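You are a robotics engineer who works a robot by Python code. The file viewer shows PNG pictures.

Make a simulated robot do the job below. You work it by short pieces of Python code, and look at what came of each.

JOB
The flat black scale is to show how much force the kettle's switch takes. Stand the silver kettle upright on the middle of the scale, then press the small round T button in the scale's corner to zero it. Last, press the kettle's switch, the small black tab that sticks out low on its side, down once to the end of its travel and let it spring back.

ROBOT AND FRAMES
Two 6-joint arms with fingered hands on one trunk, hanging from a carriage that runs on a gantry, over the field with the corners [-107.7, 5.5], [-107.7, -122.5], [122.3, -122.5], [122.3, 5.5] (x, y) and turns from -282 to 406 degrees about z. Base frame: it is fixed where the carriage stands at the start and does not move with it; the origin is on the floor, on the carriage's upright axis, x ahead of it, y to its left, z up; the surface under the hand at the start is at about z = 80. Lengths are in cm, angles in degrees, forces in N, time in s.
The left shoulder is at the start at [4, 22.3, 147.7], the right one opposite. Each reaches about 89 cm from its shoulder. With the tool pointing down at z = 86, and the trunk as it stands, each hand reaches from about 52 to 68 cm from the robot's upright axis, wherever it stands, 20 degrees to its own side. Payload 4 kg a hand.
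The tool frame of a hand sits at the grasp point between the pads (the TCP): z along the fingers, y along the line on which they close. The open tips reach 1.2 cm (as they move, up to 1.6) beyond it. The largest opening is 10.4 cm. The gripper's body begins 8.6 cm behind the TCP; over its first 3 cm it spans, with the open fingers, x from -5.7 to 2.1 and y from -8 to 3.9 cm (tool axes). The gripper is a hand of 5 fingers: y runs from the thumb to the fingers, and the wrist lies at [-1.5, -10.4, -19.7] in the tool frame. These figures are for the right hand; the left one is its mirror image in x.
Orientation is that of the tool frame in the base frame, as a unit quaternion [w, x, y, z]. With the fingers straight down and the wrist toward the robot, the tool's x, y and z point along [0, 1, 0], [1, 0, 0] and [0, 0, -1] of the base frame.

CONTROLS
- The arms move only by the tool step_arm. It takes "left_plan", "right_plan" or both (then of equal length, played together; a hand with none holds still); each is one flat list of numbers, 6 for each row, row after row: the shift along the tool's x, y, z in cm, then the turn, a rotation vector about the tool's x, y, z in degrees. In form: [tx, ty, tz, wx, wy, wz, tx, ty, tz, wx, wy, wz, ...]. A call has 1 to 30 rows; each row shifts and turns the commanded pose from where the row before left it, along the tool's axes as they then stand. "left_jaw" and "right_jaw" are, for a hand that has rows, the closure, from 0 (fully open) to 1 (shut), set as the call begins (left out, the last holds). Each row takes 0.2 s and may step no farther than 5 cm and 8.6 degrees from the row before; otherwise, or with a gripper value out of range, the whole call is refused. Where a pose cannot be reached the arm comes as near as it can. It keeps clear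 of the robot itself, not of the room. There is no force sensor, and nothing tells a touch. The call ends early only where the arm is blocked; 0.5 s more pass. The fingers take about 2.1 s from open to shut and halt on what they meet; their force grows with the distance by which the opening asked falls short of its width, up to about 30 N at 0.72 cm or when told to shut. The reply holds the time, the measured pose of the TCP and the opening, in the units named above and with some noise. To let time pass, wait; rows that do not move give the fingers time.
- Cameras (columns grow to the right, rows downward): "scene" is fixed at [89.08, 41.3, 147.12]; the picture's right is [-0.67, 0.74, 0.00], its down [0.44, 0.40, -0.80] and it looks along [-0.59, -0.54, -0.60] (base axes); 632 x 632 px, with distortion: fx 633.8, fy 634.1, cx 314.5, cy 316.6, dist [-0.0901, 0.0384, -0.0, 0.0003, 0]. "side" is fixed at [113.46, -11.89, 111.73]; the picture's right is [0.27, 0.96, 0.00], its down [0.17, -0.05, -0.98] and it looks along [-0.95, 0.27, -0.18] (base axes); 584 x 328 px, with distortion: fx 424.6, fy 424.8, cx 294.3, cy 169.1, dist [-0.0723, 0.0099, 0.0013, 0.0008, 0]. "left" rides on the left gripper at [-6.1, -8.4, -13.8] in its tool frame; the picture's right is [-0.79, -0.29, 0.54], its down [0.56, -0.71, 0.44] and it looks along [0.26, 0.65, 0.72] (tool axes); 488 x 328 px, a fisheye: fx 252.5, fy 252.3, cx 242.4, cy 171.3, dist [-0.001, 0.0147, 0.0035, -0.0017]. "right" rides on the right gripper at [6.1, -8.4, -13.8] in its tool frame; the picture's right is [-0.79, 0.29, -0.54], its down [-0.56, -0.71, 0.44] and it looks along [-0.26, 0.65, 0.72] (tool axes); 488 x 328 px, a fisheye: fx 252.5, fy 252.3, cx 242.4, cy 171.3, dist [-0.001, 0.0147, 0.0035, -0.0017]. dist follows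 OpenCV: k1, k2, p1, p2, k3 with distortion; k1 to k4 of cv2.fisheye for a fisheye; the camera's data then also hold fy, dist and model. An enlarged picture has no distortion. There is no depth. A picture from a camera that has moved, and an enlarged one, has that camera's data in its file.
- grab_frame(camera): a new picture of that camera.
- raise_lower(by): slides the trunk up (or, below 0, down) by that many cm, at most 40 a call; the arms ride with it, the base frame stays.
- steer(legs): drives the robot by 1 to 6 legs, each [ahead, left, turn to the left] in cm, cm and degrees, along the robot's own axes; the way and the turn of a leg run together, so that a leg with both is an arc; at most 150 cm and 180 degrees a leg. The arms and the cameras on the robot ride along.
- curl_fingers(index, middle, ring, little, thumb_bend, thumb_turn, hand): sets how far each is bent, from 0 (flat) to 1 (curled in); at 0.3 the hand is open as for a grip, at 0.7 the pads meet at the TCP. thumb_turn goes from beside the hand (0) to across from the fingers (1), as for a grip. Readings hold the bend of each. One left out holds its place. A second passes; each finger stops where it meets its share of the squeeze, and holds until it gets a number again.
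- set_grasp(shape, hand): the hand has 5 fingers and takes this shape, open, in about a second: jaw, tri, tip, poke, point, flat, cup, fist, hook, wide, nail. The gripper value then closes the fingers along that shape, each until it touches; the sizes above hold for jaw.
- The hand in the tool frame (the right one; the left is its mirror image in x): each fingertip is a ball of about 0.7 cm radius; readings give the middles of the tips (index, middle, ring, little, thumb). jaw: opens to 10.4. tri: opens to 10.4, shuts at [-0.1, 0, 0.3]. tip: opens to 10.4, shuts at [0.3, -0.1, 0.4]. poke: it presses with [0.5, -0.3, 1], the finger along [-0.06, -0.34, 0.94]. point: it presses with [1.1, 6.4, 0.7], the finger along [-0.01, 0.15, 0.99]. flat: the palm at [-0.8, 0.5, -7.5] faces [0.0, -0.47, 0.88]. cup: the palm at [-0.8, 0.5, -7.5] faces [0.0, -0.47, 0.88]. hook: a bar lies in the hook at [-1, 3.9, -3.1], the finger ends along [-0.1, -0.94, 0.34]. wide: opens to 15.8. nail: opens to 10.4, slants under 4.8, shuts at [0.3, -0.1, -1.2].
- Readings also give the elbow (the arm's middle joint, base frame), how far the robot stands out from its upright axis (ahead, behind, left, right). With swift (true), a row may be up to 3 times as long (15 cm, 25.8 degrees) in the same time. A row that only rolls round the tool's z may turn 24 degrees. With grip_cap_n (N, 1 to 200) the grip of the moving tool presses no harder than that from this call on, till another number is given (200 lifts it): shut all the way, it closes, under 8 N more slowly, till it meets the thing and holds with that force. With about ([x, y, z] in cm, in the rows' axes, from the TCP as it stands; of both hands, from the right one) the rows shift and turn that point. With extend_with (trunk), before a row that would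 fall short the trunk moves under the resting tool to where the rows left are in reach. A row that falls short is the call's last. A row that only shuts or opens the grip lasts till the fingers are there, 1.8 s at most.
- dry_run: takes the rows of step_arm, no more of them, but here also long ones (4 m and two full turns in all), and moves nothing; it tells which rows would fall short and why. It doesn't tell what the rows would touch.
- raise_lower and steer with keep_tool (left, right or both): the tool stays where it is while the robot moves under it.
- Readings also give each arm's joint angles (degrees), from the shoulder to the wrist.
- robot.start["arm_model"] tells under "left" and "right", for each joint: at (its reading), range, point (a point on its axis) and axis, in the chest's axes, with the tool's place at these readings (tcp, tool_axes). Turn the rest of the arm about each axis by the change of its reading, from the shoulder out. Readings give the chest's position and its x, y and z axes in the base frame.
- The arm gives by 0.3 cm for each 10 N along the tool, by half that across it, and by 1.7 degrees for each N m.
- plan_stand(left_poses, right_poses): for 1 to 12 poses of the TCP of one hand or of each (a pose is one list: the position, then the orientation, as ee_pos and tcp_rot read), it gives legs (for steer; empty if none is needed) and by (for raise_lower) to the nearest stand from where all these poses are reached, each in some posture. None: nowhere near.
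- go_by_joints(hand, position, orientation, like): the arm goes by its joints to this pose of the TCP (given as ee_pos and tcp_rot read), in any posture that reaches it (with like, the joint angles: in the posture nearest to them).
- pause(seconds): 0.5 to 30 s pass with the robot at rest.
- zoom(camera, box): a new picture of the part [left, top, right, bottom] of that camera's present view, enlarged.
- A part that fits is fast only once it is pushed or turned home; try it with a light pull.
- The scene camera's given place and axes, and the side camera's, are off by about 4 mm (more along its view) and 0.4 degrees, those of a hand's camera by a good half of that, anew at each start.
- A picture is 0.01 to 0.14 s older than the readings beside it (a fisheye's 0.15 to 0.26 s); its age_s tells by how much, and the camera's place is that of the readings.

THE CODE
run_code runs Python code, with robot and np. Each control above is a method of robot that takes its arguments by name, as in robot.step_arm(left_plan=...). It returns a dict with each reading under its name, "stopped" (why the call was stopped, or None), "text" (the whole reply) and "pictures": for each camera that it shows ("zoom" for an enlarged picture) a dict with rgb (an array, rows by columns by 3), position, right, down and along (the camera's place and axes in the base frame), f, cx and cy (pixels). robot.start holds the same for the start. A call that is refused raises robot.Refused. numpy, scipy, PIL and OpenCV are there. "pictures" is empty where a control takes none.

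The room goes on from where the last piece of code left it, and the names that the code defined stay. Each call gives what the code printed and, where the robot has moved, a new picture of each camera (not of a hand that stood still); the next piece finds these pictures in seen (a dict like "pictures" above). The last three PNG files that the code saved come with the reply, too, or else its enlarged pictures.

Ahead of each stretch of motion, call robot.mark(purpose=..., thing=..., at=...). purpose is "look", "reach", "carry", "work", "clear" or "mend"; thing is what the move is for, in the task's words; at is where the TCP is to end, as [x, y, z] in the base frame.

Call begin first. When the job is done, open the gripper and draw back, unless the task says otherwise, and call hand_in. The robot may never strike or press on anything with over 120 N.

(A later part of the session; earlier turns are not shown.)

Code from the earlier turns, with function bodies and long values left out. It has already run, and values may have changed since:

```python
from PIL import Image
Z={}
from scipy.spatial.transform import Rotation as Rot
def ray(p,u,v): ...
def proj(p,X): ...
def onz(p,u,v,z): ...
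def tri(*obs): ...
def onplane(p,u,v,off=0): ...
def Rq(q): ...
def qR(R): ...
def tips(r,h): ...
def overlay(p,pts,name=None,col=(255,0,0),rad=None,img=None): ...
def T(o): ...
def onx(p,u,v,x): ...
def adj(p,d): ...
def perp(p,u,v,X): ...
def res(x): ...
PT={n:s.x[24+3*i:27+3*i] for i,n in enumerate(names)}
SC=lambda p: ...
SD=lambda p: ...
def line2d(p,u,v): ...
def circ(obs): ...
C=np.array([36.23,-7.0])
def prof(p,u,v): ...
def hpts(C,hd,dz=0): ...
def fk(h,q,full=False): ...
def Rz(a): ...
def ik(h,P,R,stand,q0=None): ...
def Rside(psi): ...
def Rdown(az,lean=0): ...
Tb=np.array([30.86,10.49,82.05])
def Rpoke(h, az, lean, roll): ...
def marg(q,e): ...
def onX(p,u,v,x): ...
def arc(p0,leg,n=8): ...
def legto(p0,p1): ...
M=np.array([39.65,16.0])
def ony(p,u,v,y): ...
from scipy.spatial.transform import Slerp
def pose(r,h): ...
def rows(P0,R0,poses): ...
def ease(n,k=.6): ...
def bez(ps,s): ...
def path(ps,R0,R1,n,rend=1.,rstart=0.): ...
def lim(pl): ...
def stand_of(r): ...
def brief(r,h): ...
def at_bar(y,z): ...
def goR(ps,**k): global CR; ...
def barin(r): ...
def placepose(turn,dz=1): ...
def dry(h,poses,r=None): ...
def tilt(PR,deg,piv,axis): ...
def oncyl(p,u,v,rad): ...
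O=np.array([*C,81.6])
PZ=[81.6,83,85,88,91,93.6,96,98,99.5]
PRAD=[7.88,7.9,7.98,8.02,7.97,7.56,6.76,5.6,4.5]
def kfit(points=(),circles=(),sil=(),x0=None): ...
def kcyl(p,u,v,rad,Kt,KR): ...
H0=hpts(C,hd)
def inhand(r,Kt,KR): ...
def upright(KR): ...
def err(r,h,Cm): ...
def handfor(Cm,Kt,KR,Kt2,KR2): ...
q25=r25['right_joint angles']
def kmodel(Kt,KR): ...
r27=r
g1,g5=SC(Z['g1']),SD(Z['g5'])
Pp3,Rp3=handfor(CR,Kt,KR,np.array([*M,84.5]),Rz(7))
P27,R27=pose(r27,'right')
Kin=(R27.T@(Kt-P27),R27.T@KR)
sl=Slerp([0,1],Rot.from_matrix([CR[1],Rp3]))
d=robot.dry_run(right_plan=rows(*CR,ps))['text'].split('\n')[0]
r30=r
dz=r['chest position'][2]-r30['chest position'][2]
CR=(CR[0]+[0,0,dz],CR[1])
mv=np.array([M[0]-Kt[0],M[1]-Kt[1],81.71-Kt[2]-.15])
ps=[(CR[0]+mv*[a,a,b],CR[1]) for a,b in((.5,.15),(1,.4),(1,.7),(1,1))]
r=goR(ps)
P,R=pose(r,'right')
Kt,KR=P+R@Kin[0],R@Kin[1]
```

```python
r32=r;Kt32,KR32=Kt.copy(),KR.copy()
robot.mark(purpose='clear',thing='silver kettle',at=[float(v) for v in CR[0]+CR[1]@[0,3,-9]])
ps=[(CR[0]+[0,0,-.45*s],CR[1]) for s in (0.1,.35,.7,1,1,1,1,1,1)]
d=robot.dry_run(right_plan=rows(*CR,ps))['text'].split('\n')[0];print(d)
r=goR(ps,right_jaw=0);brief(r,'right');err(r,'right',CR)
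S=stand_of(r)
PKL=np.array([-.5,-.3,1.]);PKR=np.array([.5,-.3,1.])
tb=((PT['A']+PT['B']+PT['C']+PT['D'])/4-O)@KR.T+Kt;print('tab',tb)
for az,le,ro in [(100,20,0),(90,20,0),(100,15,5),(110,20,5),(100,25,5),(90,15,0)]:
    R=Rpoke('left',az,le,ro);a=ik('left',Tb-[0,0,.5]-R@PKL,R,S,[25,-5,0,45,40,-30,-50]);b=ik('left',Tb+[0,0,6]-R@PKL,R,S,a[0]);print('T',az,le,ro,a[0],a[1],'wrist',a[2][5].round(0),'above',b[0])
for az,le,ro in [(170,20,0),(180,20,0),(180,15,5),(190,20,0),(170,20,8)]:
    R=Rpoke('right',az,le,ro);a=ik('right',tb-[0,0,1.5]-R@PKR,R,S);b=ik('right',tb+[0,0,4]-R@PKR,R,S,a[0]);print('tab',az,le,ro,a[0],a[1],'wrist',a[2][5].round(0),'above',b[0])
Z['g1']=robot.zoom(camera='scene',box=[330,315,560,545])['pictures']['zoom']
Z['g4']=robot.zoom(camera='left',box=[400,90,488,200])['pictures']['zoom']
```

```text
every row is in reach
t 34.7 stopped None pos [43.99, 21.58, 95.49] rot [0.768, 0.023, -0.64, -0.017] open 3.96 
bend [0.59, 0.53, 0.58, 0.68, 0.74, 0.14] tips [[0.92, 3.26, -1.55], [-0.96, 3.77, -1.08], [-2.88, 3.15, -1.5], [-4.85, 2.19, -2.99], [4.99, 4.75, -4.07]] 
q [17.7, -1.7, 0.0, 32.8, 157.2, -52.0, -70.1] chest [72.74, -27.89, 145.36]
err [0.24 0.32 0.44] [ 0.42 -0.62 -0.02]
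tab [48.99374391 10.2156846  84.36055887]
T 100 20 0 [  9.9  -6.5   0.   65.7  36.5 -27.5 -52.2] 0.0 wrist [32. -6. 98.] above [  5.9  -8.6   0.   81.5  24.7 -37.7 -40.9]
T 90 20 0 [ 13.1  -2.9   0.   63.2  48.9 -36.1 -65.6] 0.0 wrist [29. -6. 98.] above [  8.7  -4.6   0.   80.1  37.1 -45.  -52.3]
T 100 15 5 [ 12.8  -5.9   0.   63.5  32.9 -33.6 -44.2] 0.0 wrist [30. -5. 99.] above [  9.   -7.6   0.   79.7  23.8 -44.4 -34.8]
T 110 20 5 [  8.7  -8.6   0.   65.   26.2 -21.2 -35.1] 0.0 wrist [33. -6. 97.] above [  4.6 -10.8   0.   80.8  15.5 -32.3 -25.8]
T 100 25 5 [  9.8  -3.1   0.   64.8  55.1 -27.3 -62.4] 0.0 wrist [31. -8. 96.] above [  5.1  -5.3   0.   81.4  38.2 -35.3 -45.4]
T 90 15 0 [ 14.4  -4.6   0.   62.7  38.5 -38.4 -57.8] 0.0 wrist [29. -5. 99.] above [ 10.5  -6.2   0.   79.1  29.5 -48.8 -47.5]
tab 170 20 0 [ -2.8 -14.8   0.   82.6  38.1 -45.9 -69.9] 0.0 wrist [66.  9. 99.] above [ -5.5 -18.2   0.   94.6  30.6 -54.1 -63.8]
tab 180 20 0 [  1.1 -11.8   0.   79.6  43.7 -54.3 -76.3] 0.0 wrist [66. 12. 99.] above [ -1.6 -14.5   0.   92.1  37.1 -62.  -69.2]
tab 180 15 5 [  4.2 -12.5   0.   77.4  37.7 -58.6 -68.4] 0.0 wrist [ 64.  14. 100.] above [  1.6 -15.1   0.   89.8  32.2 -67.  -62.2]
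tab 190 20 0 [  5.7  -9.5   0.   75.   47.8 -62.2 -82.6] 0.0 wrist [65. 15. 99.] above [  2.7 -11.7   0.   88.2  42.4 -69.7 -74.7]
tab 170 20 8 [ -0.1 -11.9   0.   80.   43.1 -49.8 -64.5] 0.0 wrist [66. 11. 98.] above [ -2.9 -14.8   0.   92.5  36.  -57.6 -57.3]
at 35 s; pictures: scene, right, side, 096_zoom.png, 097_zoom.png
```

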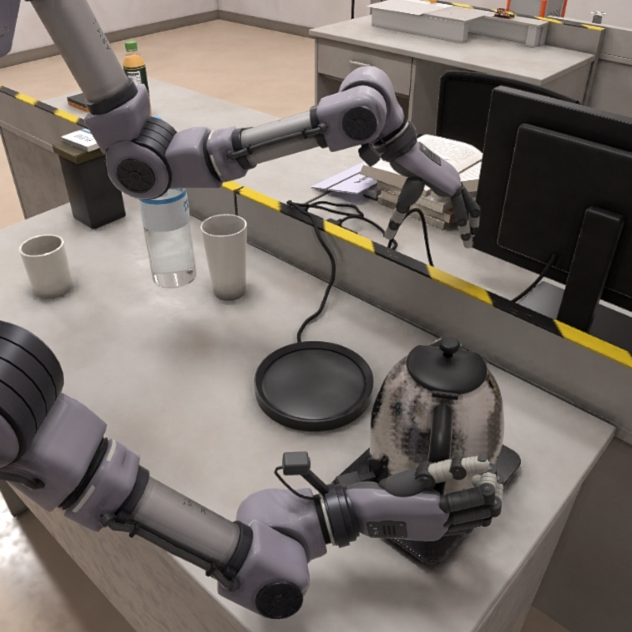

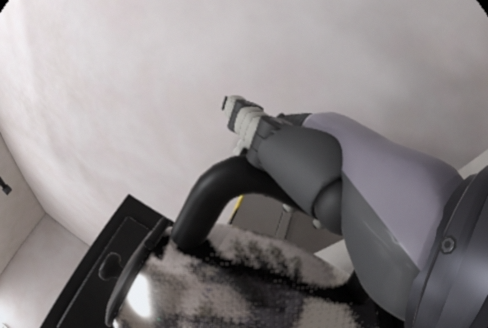

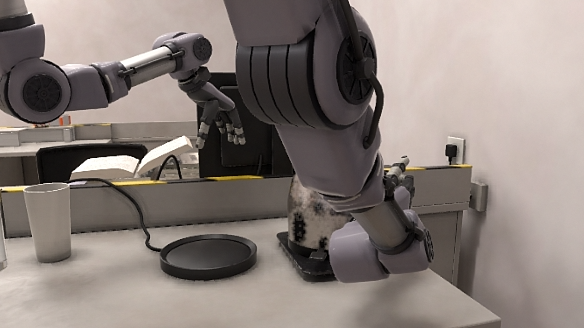

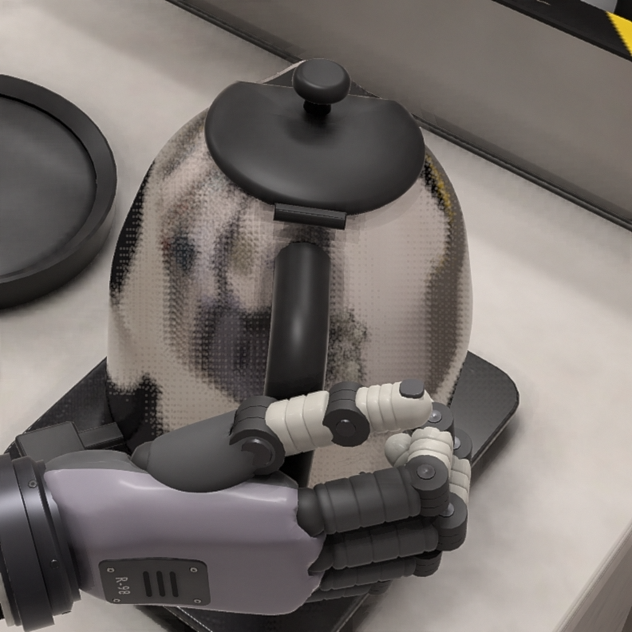

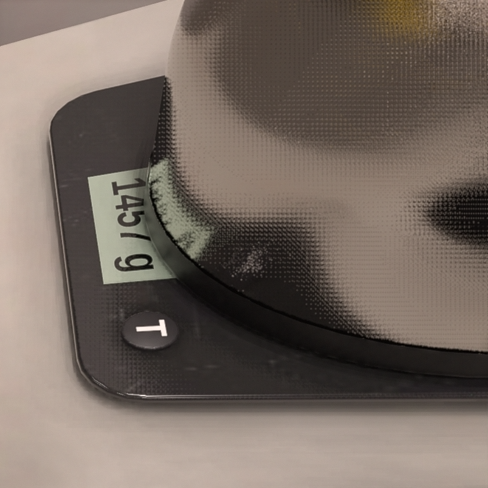

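```python
r34=r
robot.mark(purpose='reach',thing='T button of the scale',at=[float(v) for v in Tb-Rpoke('left',95,18,3)@PKL])
r=robot.set_grasp(shape='poke',hand='left');brief(r,'left');r35=r
Z['p1']=robot.zoom(camera='scene',box=[370,130,500,260])['pictures']['zoom']
Z['p2']=robot.zoom(camera='side',box=[160,65,280,160])['pictures']['zoom']
Image.fromarray(overlay(SC(Z['p1']),tips(r,'left'),rad=.7)).save('a.png');Image.fromarray(overlay(SD(Z['p2']),tips(r,'left'),rad=.7)).resize((1168,654)).save('b.png')
```

```text
t 36.3 stopped None pos [15.92, -2.21, 100.14] rot [0.0, -0.3, 0.954, 0.001] open 0.0 
bend [0.68, 0.9, 0.91, 0.93, 1.0, 0.97] tips [[-0.59, 0.55, 0.47], [1.04, -0.4, -4.1], [2.55, -0.66, -4.89], [4.2, -0.86, -5.84], [-0.94, 0.1, -3.86]] 
q [9.8, 8.6, 0.0, 99.8, 7.9, -72.5, 1.6] chest [72.74, -27.89, 145.36]
at 36 s; pictures: scene, left, side, a.png, b.png
```

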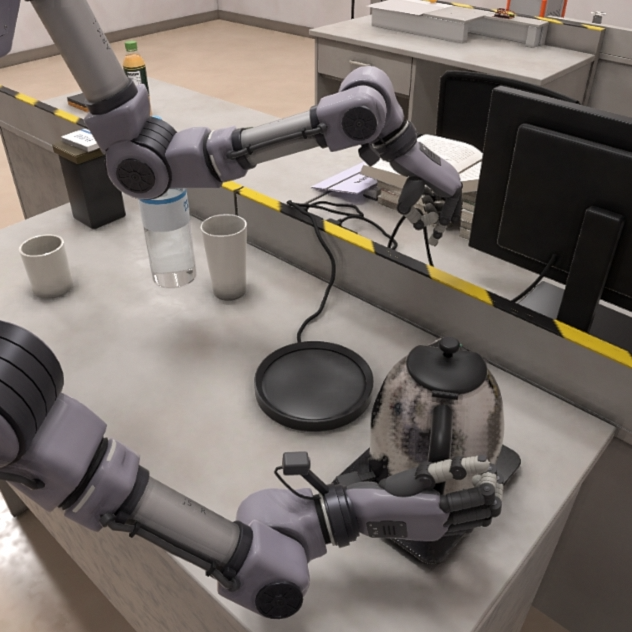

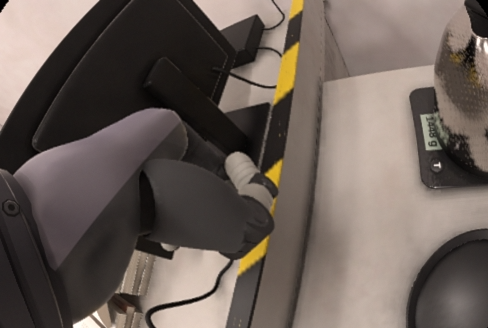

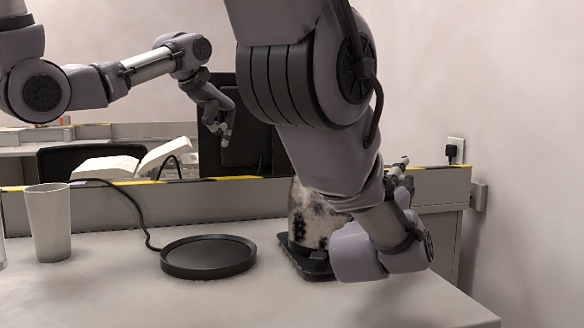

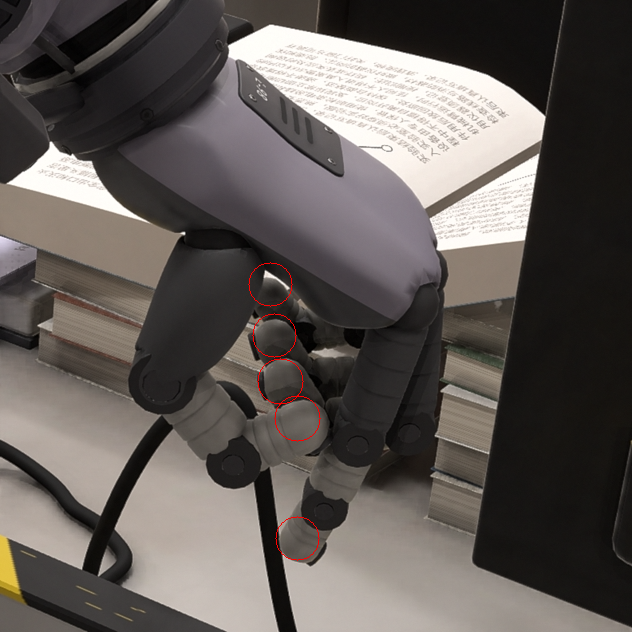

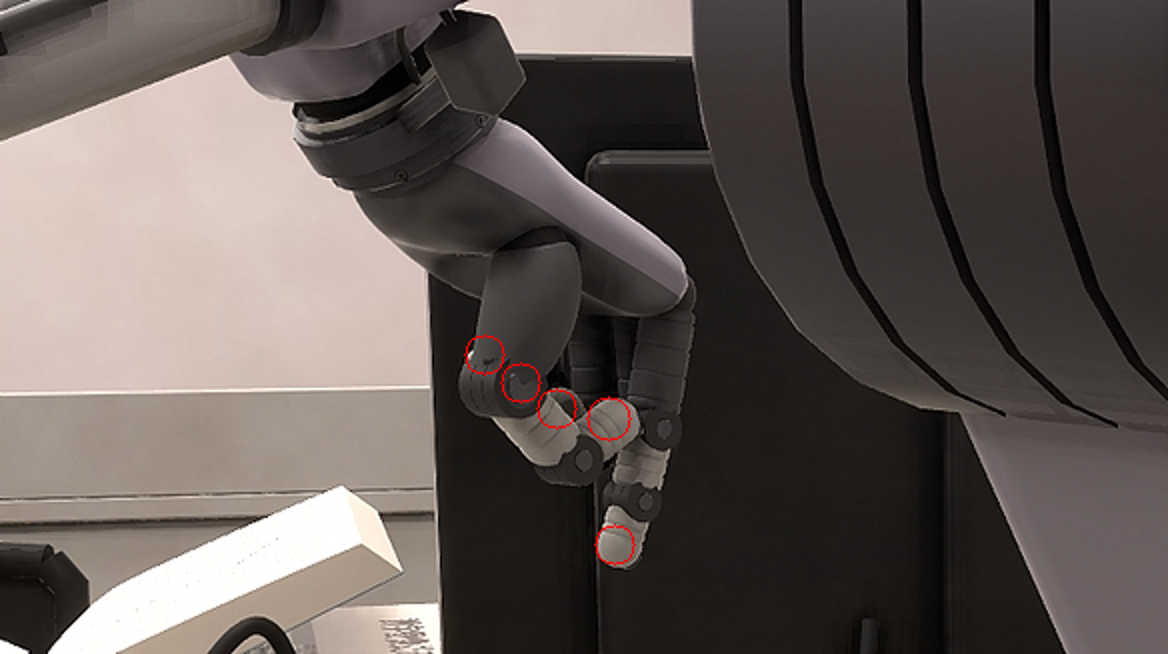

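```python
SPH=np.array([[.55,.3,.4,.75],[.8,1.1,-1.2,.85],[1.1,2,-3.7,.95],[1.25,2.6,-6,.95],[1.4,3.2,-8,1.1],[-1,2.8,-3.3,1],[-3,2.6,-3.5,1],[-5,2,-4.5,1],[-1,3.6,-8,1.2],[-3,3.3,-8.3,1.2],[-5,2.6,-9,1.2],[-1,.3,-2.8,.9],[-3,0,-3.2,.9],[1.5,-1.8,-2.5,1],[1.3,-3.8,-4.8,1.2],[1.5,-3.5,-8,1.6],[0,-1,-10,2.4],[-3.5,-1,-10,2.4],[-1.5,-5.5,-13,4],[6.1,-8.4,-13.8,2.4]])
def kclear(X,rad,Kt,KR):
    L=(X-Kt)@KR+O;rr=np.linalg.norm(L[:,:2]-C,axis=1)
    zz=np.linspace(81.7,102.5,60);pr=np.interp(zz,PZ+[100.2,102.5],PRAD+[2.5,2.3])
    d=np.hypot(np.maximum(rr[:,None]-pr,0),L[:,2:3]-zz).min(1)-rad
    Hd=np.array([np.interp(np.linspace(0,10,50),range(11),H0[:,i]) for i in range(3)]).T
    return np.minimum(d,np.linalg.norm(L[:,None]-Hd,axis=2).min(1)-1.1-rad)
def hclear(h,P,R):
    s=SPH[:,:3]*([-1,1,1] if h=='left' else 1);X=P+s@R.T;c=kclear(X,SPH[:,3],Kt,KR)
    return round(float(c.min()),1),int(c.argmin()),round(float((X[:,2]-SPH[:,3])[2:].min()-(X[0,2]-.7)),1)
TC={'left':np.array([-.55,.3,.4]),'right':np.array([.55,.3,.4])}
S=stand_of(r35)
for az,le,ro in [(90,18,3),(90,20,10),(80,20,8),(95,22,10),(85,15,8)]:
    R=Rpoke('left',az,le,ro);P=Tb+[0,0,.4]-R@TC['left'];a=ik('left',P,R,S,[25,-5,0,45,40,-30,-50]);b=ik('left',P+[0,0,6],R,S,a[0]);print('T',az,le,ro,a[0],a[1],'above',b[0][1],hclear('left',P,R))
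for az,le,ro in [(180,25,15),(190,25,10),(185,30,10),(180,30,15),(170,30,20),(195,25,5),(200,20,5),(190,30,5)]:
    R=Rpoke('right',az,le,ro);P=tb+[0,0,-.6]-R@TC['right'];a=ik('right',P,R,S);b=ik('right',P+[0,0,4.5],R,S,a[0]);print('tab',az,le,ro,a[0],a[1],'above',b[0][1],hclear('right',P,R),hclear('right',P+[0,0,4],R))
```

```text
T 90 18 3 [ 13.9  -2.5   0.   63.   47.2 -39.  -61.2] 0.0 above -3.7 (0.6, 4, 1.9)
T 90 20 10 [ 16.2   0.4   0.   58.7  58.  -41.4 -63.4] 0.0 above -0.7 (1.2, 2, 1.8)
T 80 20 8 [ 21.4   2.1   0.   51.5  63.3 -48.7 -74.8] 0.0 above 1.5 (1.1, 2, 1.8)
T 95 22 10 [ 13.2  -0.5   0.   61.8  57.8 -36.1 -61. ] 0.0 above -1.9 (1.3, 1, 1.7)
T 85 15 8 [ 19.3  -0.5   0.   56.6  50.8 -46.8 -62.4] 0.0 above -1.3 (0.9, 2, 2.1)
tab 180 25 15 [  6.   -5.5   0.   71.5  60.3 -58.9 -71.7] 0.0 above -6.8 (0.2, 6, 1.6) (0.3, 6, 1.6)
tab 190 25 10 [  9.8  -5.    0.   67.5  60.2 -65.3 -80.4] 0.0 above -6.1 (-0.4, 6, 1.6) (-0.3, 6, 1.6)
tab 185 30 10 [  6.7  -3.7   0.   68.9  68.1 -59.9 -83.1] 0.0 above -4.9 (0.3, 6, 1.3) (0.4, 6, 1.3)
tab 180 30 15 [  5.6  -3.7   0.   69.5  69.2 -57.1 -77.5] 0.0 above -5.0 (0.6, 6, 1.4) (0.7, 6, 1.4)
tab 170 30 20 [  1.6  -4.6   0.   73.2  69.6 -49.6 -70.2] 0.0 above -6.3 (1.2, 5, 1.4) (1.3, 5, 1.4)
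tab 195 25 5 [ 10.6  -5.2   0.   67.1  59.4 -67.4 -86.6] 0.0 above -6.3 (-0.6, 6, 1.5) (-0.4, 6, 1.5)
tab 200 20 5 [ 13.5  -6.9   0.   65.4  52.  -71.9 -85.6] 0.0 above -8.1 (-0.9, 6, 1.8) (-0.9, 6, 1.8)
tab 190 30 5 [  7.8  -3.7   0.   68.1  67.4 -62.6 -89. ] 0.0 above -4.9 (0.1, 6, 1.2) (0.2, 6, 1.2)
at 36 s; pictures: none, as the robot has not moved
```

```python
HK=np.array([[.92,3.26,-1.55,.75],[-.96,3.77,-1.08,.75],[-2.88,3.15,-1.5,.75],[-4.85,2.19,-2.99,.75],[1.1,4.8,-2.3,.85],[-1,5.4,-1.8,.85],[-3.2,4.9,-2,.85],[-5.2,3.8,-3.5,.85],[1.2,6.1,-4.6,.95],[-1,6.5,-4.4,.95],[-3.3,6,-4.6,.95],[-5.4,4.4,-5.5,.95],[5,4.75,-4.07,.8],[3.85,3.4,-5.3,1],[3,.4,-7.05,1.1],[2.4,-1.8,-8.2,1.5],[-1,1,-9.3,1.5],[-4.5,1,-9.4,1.5],[-1.5,-5.5,-13,4],[6.1,-8.4,-13.8,2.4]])
Rtab=Rpoke('right',167,31,15);Ptab=tb+[0,0,.7]-Rtab@TC['right'];print(hclear('right',Ptab-[0,0,1.3],Rtab),ik('right',Ptab,Rtab,S)[:2])
RT=Rpoke('left',95,22,11);PTh=Tb+[0,0,.7+2.0]-RT@TC['left']
CR=pose(r35,'right');CL=pose(r35,'left')
Phov=Ptab+np.array([7,2,7])
n=16
pr=path([CR[0],CR[0]+CR[1]@[0,4,-2]+[0,0,.5],CR[0]+CR[1]@[0,5,-10]+[0,0,1],[58,22,95],Phov],CR[1],Rtab,n,rstart=.12)
pL=path([CL[0],[21,2,99],PTh+[-2.5,-2,7],PTh],CL[1],RT,n,rend=.85)
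q=r35['right_joint angles'];ql=r35['left_joint angles']
for (P,R),(Pl,Rl) in zip(pr,pL):
    q,e,pts=ik('right',P,R,S,q);c=kclear(P+HK[:,:3]@R.T,HK[:,3],Kt,KR);ql,el,_=ik('left',Pl,Rl,S,ql)
    print(P.round(1),q,e,'wz',pts[5][2].round(0),'clear',c.min().round(1),c.argmin(),'| L',Pl.round(1),ql[[1,3,5]],el,hclear('left',Pl,Rl)[:2])
print(lim(rows(*CR,pr)),lim(rows(*CL,pL)))
print(robot.dry_run(right_plan=rows(*CR,pr),left_plan=rows(*CL,pL))['text'])
```

```text
(1.4, 5, 1.3) (array([ -2.8,  -6.9,   0. ,  80.6,  65.1, -45.7, -70.2]), 0.0)
[44.3 22.1 95.5] [ 18.5  -1.2   0.   31.8 157.2 -52.3 -69.9] 0.0 wz 90.0 clear 0.5 17 | L [ 16.4  -1.8 100. ] [  8.3  99.8 -71.4] 0.0 (20.9, 13)
[44.8 22.7 95.6] [ 18.8  -0.6   0.   31.7 157.1 -52.4 -69.1] 0.0 wz 90.0 clear 1.2 14 | L [17.1 -1.2 99.8] [  7.8 100.  -70.1] 0.0 (20.0, 0)
[45.5 23.4 95.6] [ 18.4   0.5   0.   33.1 156.1 -52.  -68.1] 0.0 wz 90.0 clear 1.9 15 | L [18.  -0.5 99.4] [  7.  100.1 -68.5] 0.0 (18.8, 0)
[46.6 24.  95.5] [ 16.9   2.5   0.   38.7 150.4 -49.7 -66.7] 0.0 wz 91.0 clear 3.1 15 | L [19.   0.4 98.9] [  6.   99.8 -66.3] 0.0 (17.3, 0)
[47.9 24.4 95.5] [ 15.    4.7   0.   44.8 143.9 -47.8 -64.8] 0.0 wz 91.0 clear 4.2 0 | L [20.2  1.4 98.1] [  4.9  99.1 -63.8] 0.0 (15.6, 0)
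[49.3 24.6 95.4] [ 13.    6.9   0.   51.3 136.9 -46.4 -62.6] 0.0 wz 92.0 clear 4.4 0 | L [21.5  2.5 97.2] [  3.7  97.9 -60.9] 0.0 (13.8, 0)
[50.9 24.5 95.2] [ 10.6   8.9   0.   57.9 129.5 -45.3 -60.4] 0.0 wz 94.0 clear 4.4 0 | L [22.8  3.6 96. ] [  2.6  96.1 -57.8] 0.0 (11.8, 0)
[52.4 24.1 95.1] [  8.   10.6   0.   64.7 121.8 -44.7 -58.2] 0.0 wz 95.0 clear 4.4 0 | L [24.1  4.7 94.7] [  1.7  93.8 -54.6] 0.0 (9.9, 0)
[53.9 23.2 94.8] [  5.1  11.8   0.   71.5 114.  -44.4 -56.3] 0.0 wz 96.0 clear 4.2 0 | L [25.3  5.8 93.3] [  1.   91.  -51.5] 0.0 (8.1, 0)
[55.  22.  94.5] [  2.2  12.3   0.   78.  105.8 -44.5 -54.5] 0.0 wz 98.0 clear 4.0 0 | L [26.5  6.8 91.8] [  0.6  87.6 -48.6] 0.0 (6.4, 0)
[55.9 20.5 94.2] [ -0.8  12.1   0.   84.2  97.4 -44.9 -53.1] 0.0 wz 99.0 clear 3.9 1 | L [27.5  7.7 90.4] [  0.5  83.9 -46.2] 0.0 (4.9, 1)
[56.5 18.8 93.8] [ -3.6  10.9   0.   89.6  89.  -45.8 -52.2] 0.0 wz 100.0 clear 3.5 5 | L [28.4  8.4 88.9] [  0.6  79.8 -44.2] 0.0 (3.7, 1)
[56.8 17.1 93.3] [ -6.2   8.9   0.   94.2  80.9 -47.2 -52. ] 0.0 wz 101.0 clear 3.2 5 | L [29.1  9.  87.6] [  0.6  75.9 -42.7] 0.0 (2.8, 1)
[56.8 15.3 92.9] [ -8.3   6.4   0.   97.7  73.7 -48.8 -52.6] 0.0 wz 102.0 clear 3.6 5 | L [29.7  9.5 86.5] [ -0.1  72.9 -41.2] 0.0 (2.1, 1)
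[56.7 13.8 92.5] [-10.    3.7   0.  100.2  67.7 -50.3 -53.7] 0.0 wz 103.0 clear 4.0 6 | L [30.1  9.8 85.6] [ -0.6  70.4 -40. ] 0.0 (1.6, 1)
[56.6 12.7 92.1] [-11.1   1.4   0.  101.8  63.3 -51.6 -55. ] 0.0 wz 103.0 clear 4.5 6 | L [30.3 10.  84.9] [ -0.8  68.4 -39.1] 0.0 (1.3, 1)
(np.float64(1.85), np.float64(8.24)) (np.float64(2.18), np.float64(3.5))
every row is in reach
left fingertips at the last pose, as now bent (base frame): [[30.9, 10.8, 84.8], [28.8, 7.9, 88.4], [27.2, 7.2, 88.6], [25.5, 6.5, 89.0], [30.6, 8.7, 88.7]]
right fingertips at the last pose, as now bent (base frame): [[54.6, 12.7, 95.0], [54.4, 14.5, 94.2], [55.6, 16.2, 93.8], [57.6, 17.8, 94.0], [53.9, 9.6, 98.9]]
at 36 s; pictures: scene, side
```

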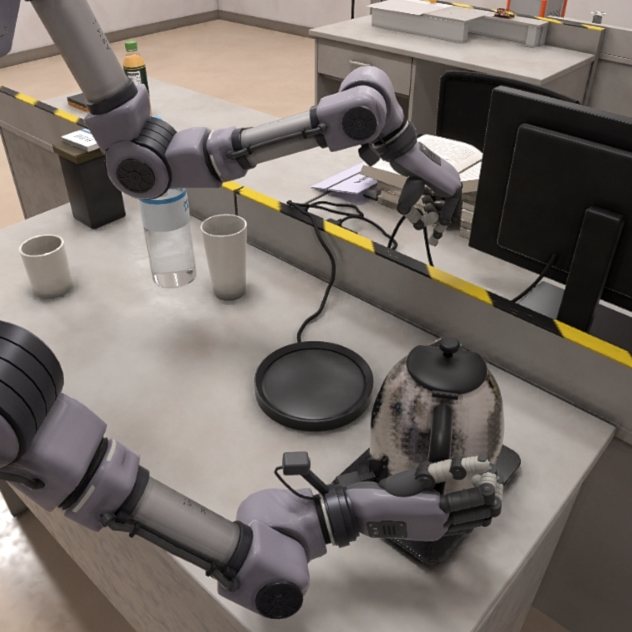

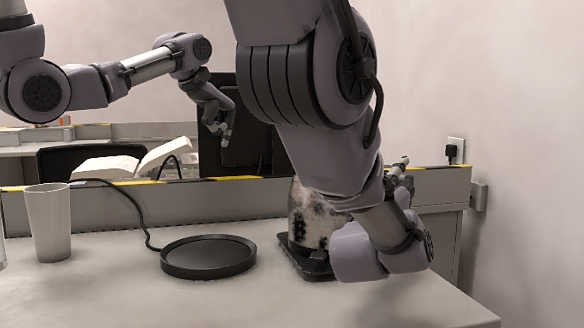

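```python
def goL(ps,**k):
    global CL
    r=robot.step_arm(left_plan=rows(*CL,ps),**k);CL=ps[-1];return r
robot.mark(purpose='reach',thing='T button of the scale',at=[float(v) for v in PTh-[0,0,2]])
r=robot.step_arm(right_plan=rows(*CR,pr),left_plan=rows(*CL,pL));CR=pr[-1];CL=pL[-1]
brief(r,'right');err(r,'right',CR);brief(r,'left');err(r,'left',CL);print('tip',tips(r,'left')[0].round(2),'T',Tb);r39=r
Z['t1']=robot.zoom(camera='left',box=[150,130,370,328])['pictures']['zoom']
Z['t2']=robot.zoom(camera='side',box=[250,180,360,280])['pictures']['zoom']
Z['t3']=robot.zoom(camera='scene',box=[330,315,560,545])['pictures']['zoom']
im=overlay(Z['t1'],np.array([PT[n] for n in ['T','d1','d2','d3','d4']]));Image.fromarray(overlay(Z['t1'],tips(r,'left')[:1],rad=.7,col=(0,255,0),img=im)).resize((976,976)).save('a.png')
im=overlay(SD(Z['t2']),PT['T'][None]);Image.fromarray(overlay(SD(Z['t2']),tips(r,'left')[:1],rad=.7,col=(0,255,0),img=im)).resize((1168,654)).save('b.png')
Image.fromarray(Z['t3']['rgb']).save('c.png')
```

```text
t 40.6 stopped None pos [56.48, 12.3, 91.66] rot [-0.269, -0.565, 0.769, 0.13] open 3.96 
bend [0.59, 0.53, 0.58, 0.68, 0.74, 0.14] tips [[0.92, 3.26, -1.55], [-0.96, 3.77, -1.08], [-2.88, 3.15, -1.5], [-4.85, 2.19, -2.99], [4.99, 4.75, -4.07]] 
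q [-11.4, 1.6, 0.0, 101.2, 64.7, -51.0, -55.9] chest [72.71, -27.92, 145.36]
err [-0.1  -0.38 -0.44] [-0.35  0.61 -0.13]
t 40.6 stopped None pos [30.38, 10.08, 84.87] rot [0.084, -0.062, 0.975, 0.195] open 0.0 
bend [0.71, 0.93, 0.95, 0.96, 1.0, 1.0] tips [[-0.53, 0.04, 0.31], [1.03, -0.37, -4.74], [2.56, -0.65, -5.48], [4.15, -1.01, -6.12], [-0.52, -0.25, -4.09]] 
q [11.2, -1.0, 0.0, 68.6, 52.8, -38.9, -54.1] chest [72.71, -27.92, 145.36]
err [ 0.07  0.07 -0.03] [0.11 0.17 0.18]
tip [30.94 10.28 84.7 ] T [30.86 10.49 82.05]
at 41 s; pictures: scene, right, left, side, a.png, b.png, c.png
```

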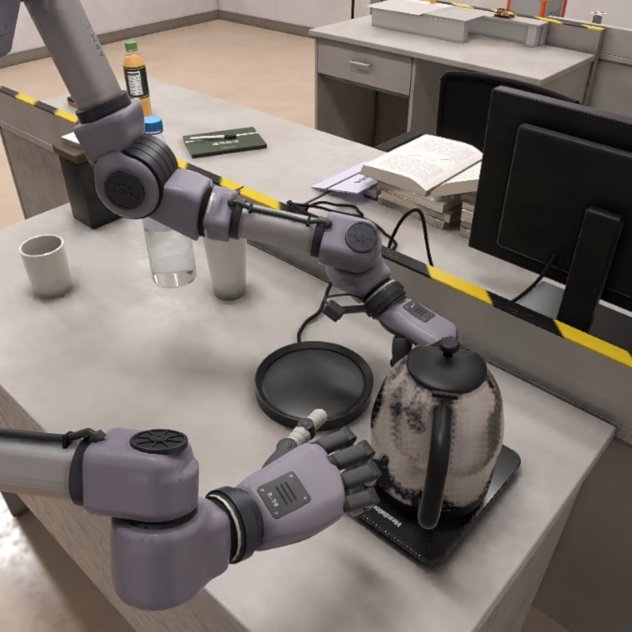

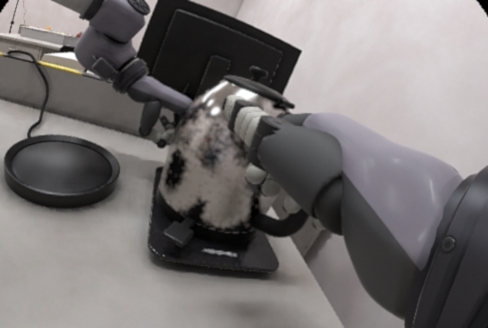

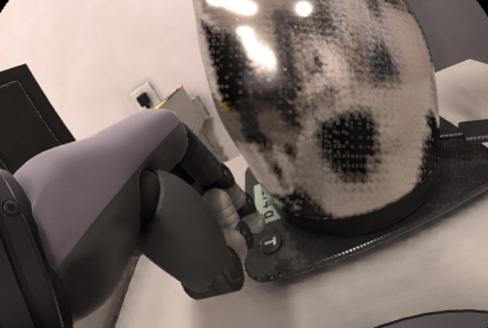

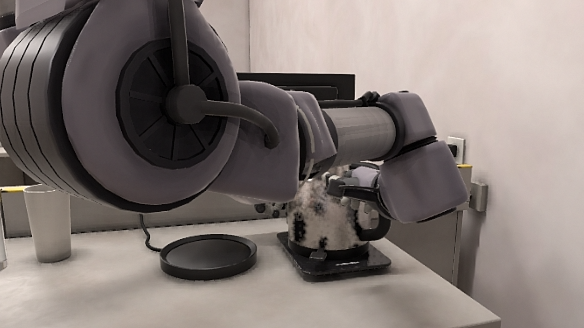

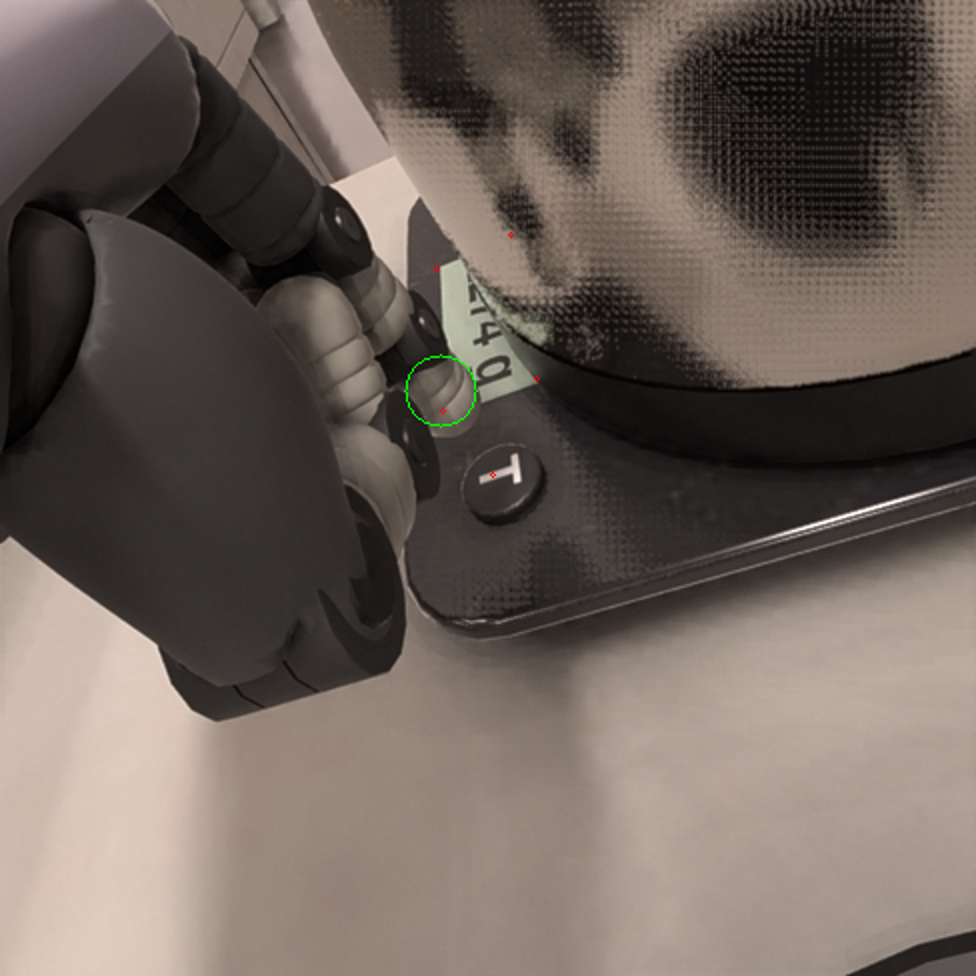

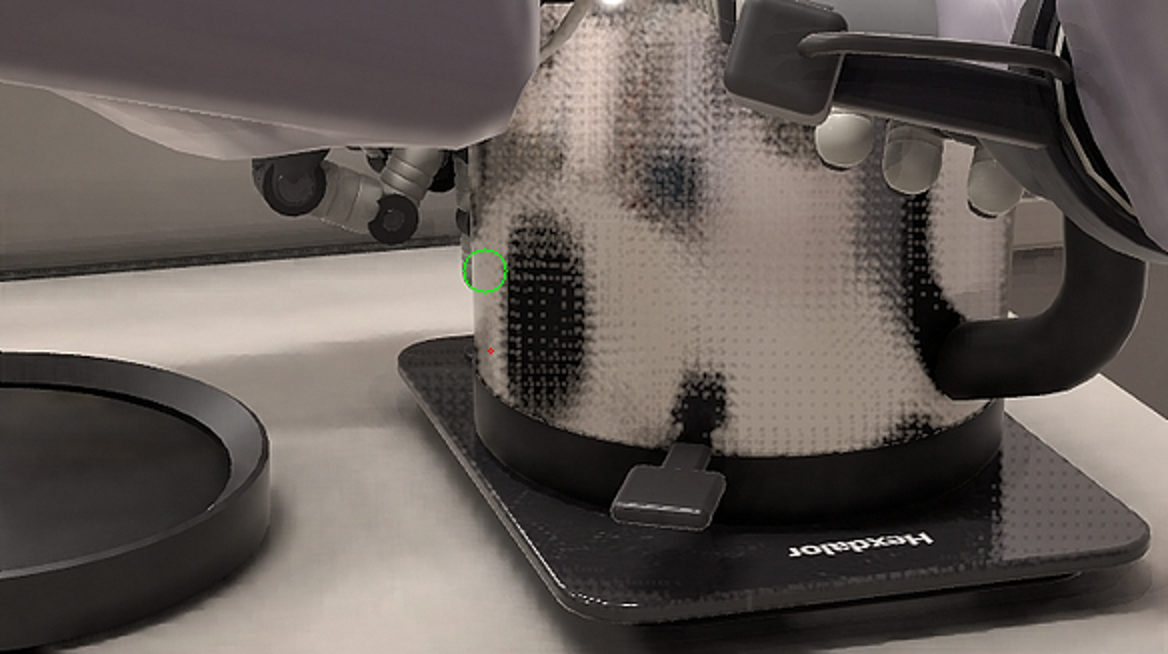

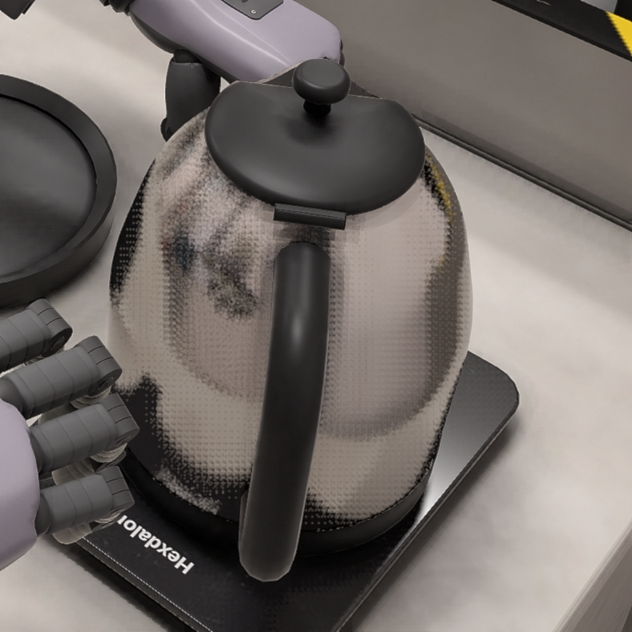

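```python
tp=tips(r39,'left')[0];mv=np.array([30.87,10.47,82.42])-tp;print(mv)
robot.mark(purpose='work',thing='T button of the scale',at=[float(v) for v in CL[0]+mv])
ps=[(CL[0]+mv*[a,a,b],CL[1]) for a,b in((.5,.2),(1,.48),(1,.72),(1,.88),(1,1))]
r=goL(ps);brief(r,'left');err(r,'left',CL);print('tip',tips(r,'left')[0].round(2))
Z['t1']=robot.zoom(camera='left',box=[215,165,315,275])['pictures']['zoom']
Image.fromarray(Z['t1']['rgb']).resize((976,976)).save('a.png')
```

```text
[-0.06559332  0.18545481 -2.28243708]
t 42.1 stopped None pos [30.18, 10.23, 82.75] rot [0.084, -0.06, 0.975, 0.196] open 0.0 
bend [0.72, 0.93, 0.95, 0.96, 1.0, 1.0] tips [[-0.53, 0.04, 0.31], [1.03, -0.37, -4.74], [2.56, -0.65, -5.48], [4.15, -1.01, -6.12], [-0.52, -0.25, -4.09]] 
q [13.7, -0.4, 0.0, 61.4, 58.6, -36.4, -60.7] chest [72.71, -27.89, 145.37]
err [-0.06  0.03  0.13] [ 0.25  0.22 -0.04]
tip [30.74 10.43 82.58]
at 42 s; pictures: scene, left, side, a.png
```

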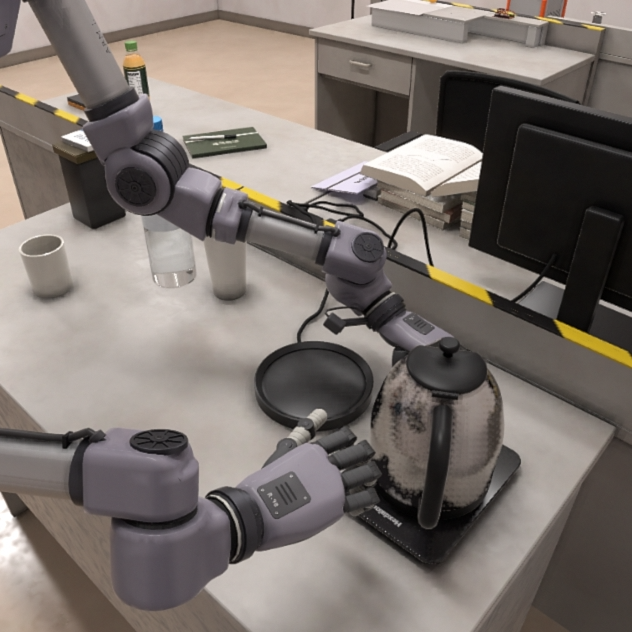

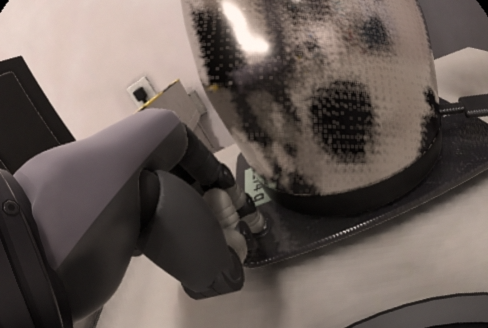

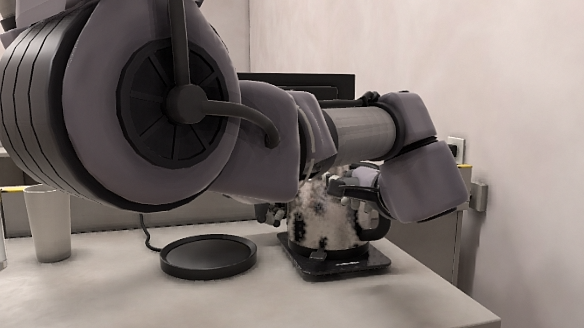

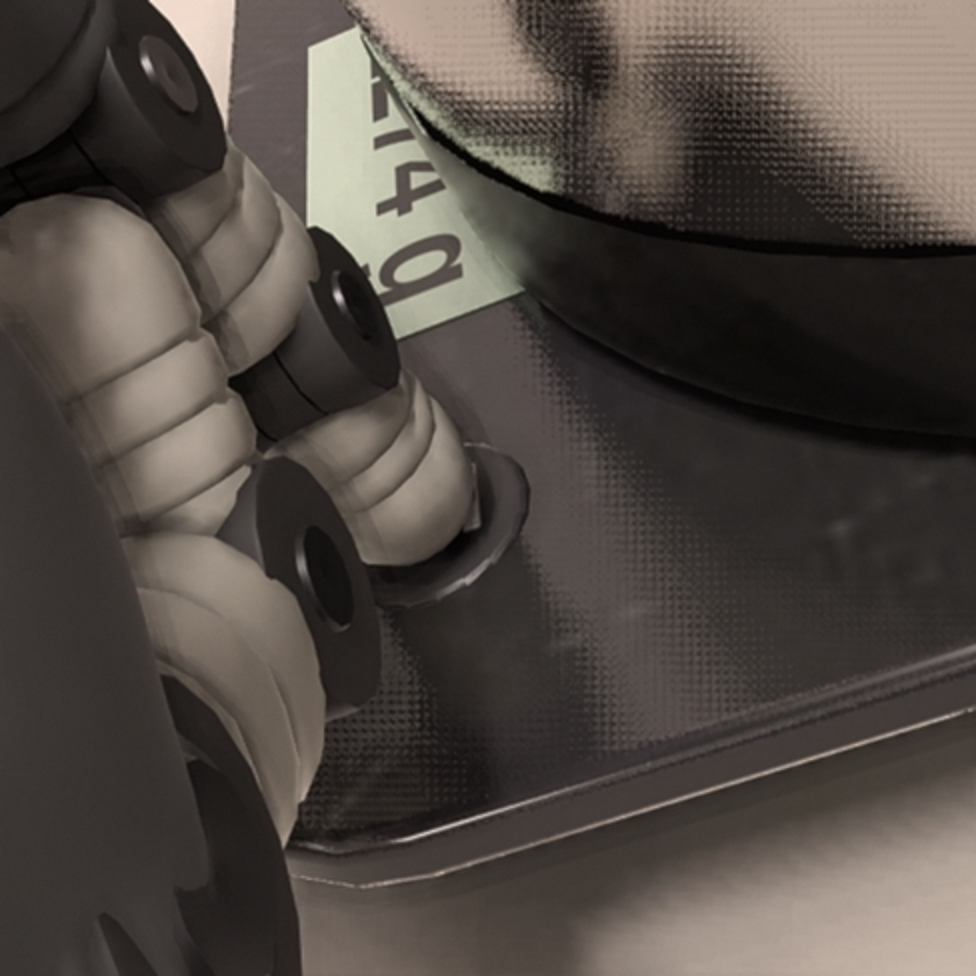

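```python
ps=[(CL[0]+np.array(d),CL[1]) for d in ([0,0,-.1],[0,0,-.1],[0,0,.3],[0,0,1.0],[-.2,-.2,1.8],[-.5,-.5,2.5])]
r=goL(ps);brief(r,'left');err(r,'left',CL);print('tip',tips(r,'left')[0].round(2))
Z['t1']=robot.zoom(camera='left',box=[225,170,325,280])['pictures']['zoom']
Image.fromarray(Z['t1']['rgb']).resize((976,976)).save('a.png')
```

```text
t 43.8 stopped None pos [29.8, 9.77, 85.21] rot [0.084, -0.061, 0.976, 0.194] open 0.0 
bend [0.71, 0.93, 0.95, 0.96, 1.0, 1.0] tips [[-0.47, -0.13, 0.35], [1.03, -0.37, -4.74], [2.56, -0.65, -5.48], [4.15, -1.01, -6.12], [-0.52, -0.25, -4.09]] 
q [11.0, -0.2, 0.0, 69.3, 53.1, -39.5, -53.6] chest [72.7, -27.92, 145.36]
err [0.06 0.07 0.09] [-0.01  0.2   0.05]
tip [30.33  9.83 84.93]
at 44 s; pictures: scene, left, side, a.png
```

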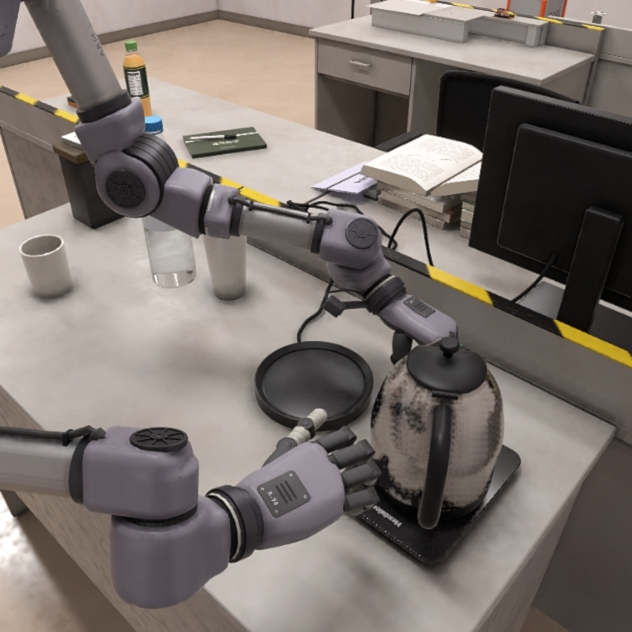

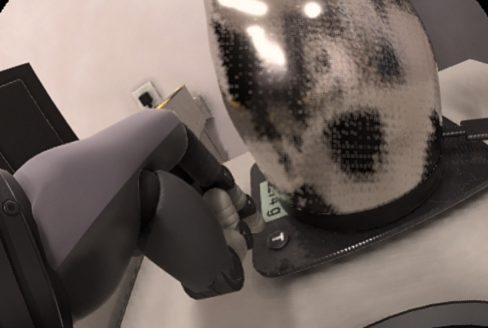

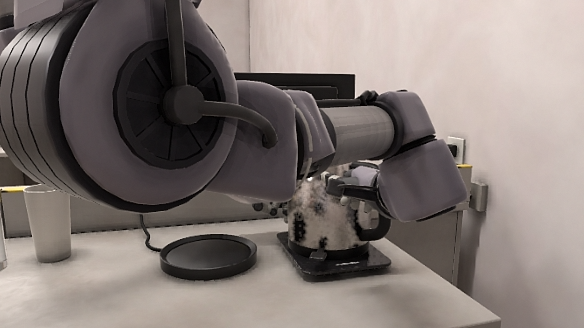

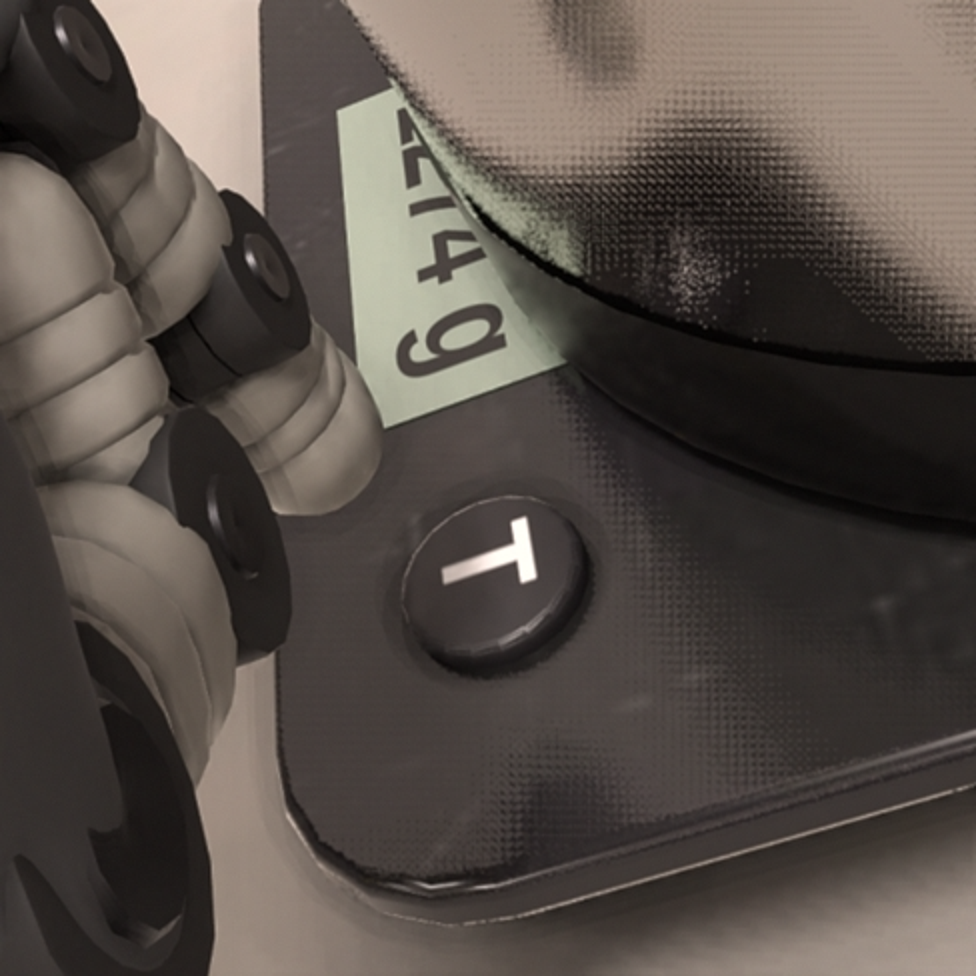

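```python
robot.mark(purpose='reach',thing="kettle's switch",at=[float(v) for v in Ptab])
r=robot.set_grasp(shape='poke',hand='right');brief(r,'right')
Z['t1']=robot.zoom(camera='left',box=[225,170,325,280])['pictures']['zoom']
```

```text
t 45.4 stopped None pos [56.48, 12.32, 91.67] rot [-0.264, -0.566, 0.77, 0.13] open 0.0 
bend [0.69, 0.92, 0.93, 0.92, 1.0, 0.94] tips [[0.67, 0.48, 0.51], [-1.03, -0.25, -4.56], [-2.59, -0.7, -5.21], [-4.22, -0.91, -5.63], [1.08, 0.06, -3.72]] 
q [-11.5, 1.3, 0.0, 101.5, 63.9, -51.1, -55.8] chest [72.71, -27.91, 145.36]
at 45 s; pictures: scene, right, side, 117_zoom.png
```

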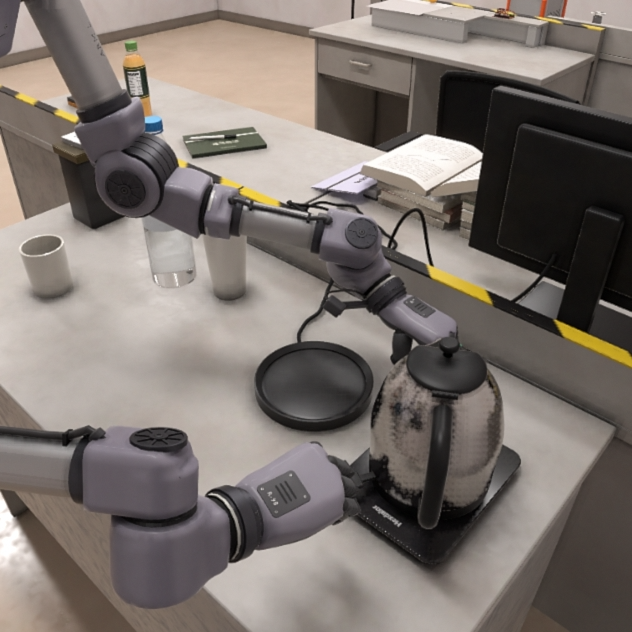

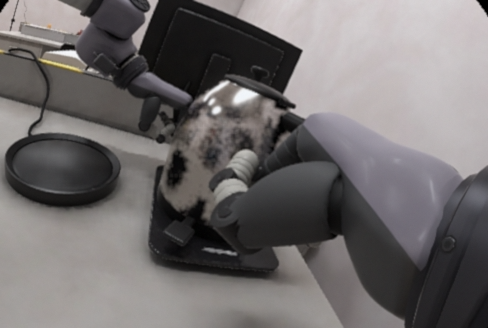

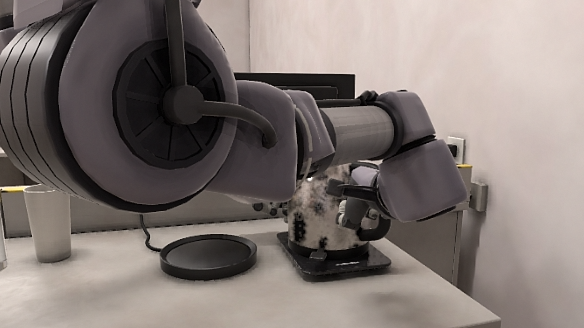

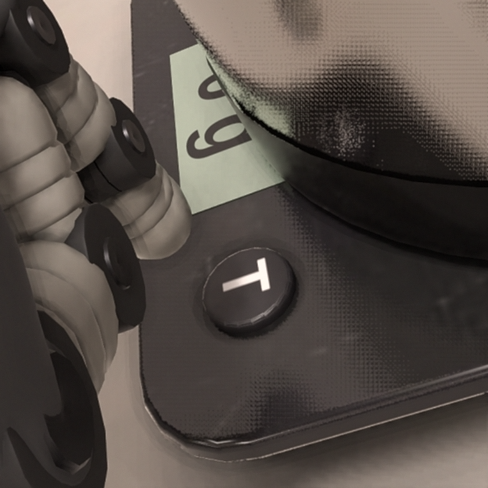

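```python
r45=r
Z['u1']=robot.zoom(camera='right',box=[145,200,225,275])['pictures']['zoom']
Z['u2']=robot.zoom(camera='side',box=[280,230,370,281])['pictures']['zoom']
Z['u3']=robot.zoom(camera='left',box=[410,95,488,165])['pictures']['zoom']
Z['u4']=robot.zoom(camera='scene',box=[330,315,560,545])['pictures']['zoom']
g1=SC(Z['u4']);u2=SD(Z['u2'])
t2=SD(Z['t2'])
Kt,KR=kfit(points=[('knob',g1,322,74),('hR',g1,344,222),('hL',g1,275,211),('A',t2,306.5,252.5),('B',t2,354,257),('C',t2,362,237),('D',t2,318,233)],
 circles=[(83.8,7.93,t2,280,215),(83.8,7.93,t2,400,228),(83.8,7.93,t2,460,221),(83.8,7.93,g1,340,527)],
 sil=[(g1,472,300),(g1,464,370),(g1,111,280),(t2,236,150),(t2,237,190)],x0=np.r_[Kt,0,0,8])
TP=np.array([(PT[n]-O)@KR.T+Kt for n in 'ABCD']);print(TP.round(2),TP.mean(0).round(2))
Image.fromarray(overlay(Z['u1'],TP)).resize((976,976)).save('a.png');Image.fromarray(overlay(u2,TP)).resize((1168,654)).save('b.png');Image.fromarray(overlay(Z['u3'],TP)).resize((976,976)).save('c.png')
```

```text
bottom centre [39.07 15.97 81.72] axis [ 0.004 -0.004  1.   ] tilt 0.3 toward -51.0 rotvec [0.3 0.2 8.5] lowest 81.68 rms 0.044
[[49.46  8.82 84.17]
 [50.62 10.88 84.25]
 [48.16 12.18 84.14]
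 [47.02 10.17 84.11]] [48.82 10.51 84.17]
at 45 s; pictures: a.png, b.png, c.png
```

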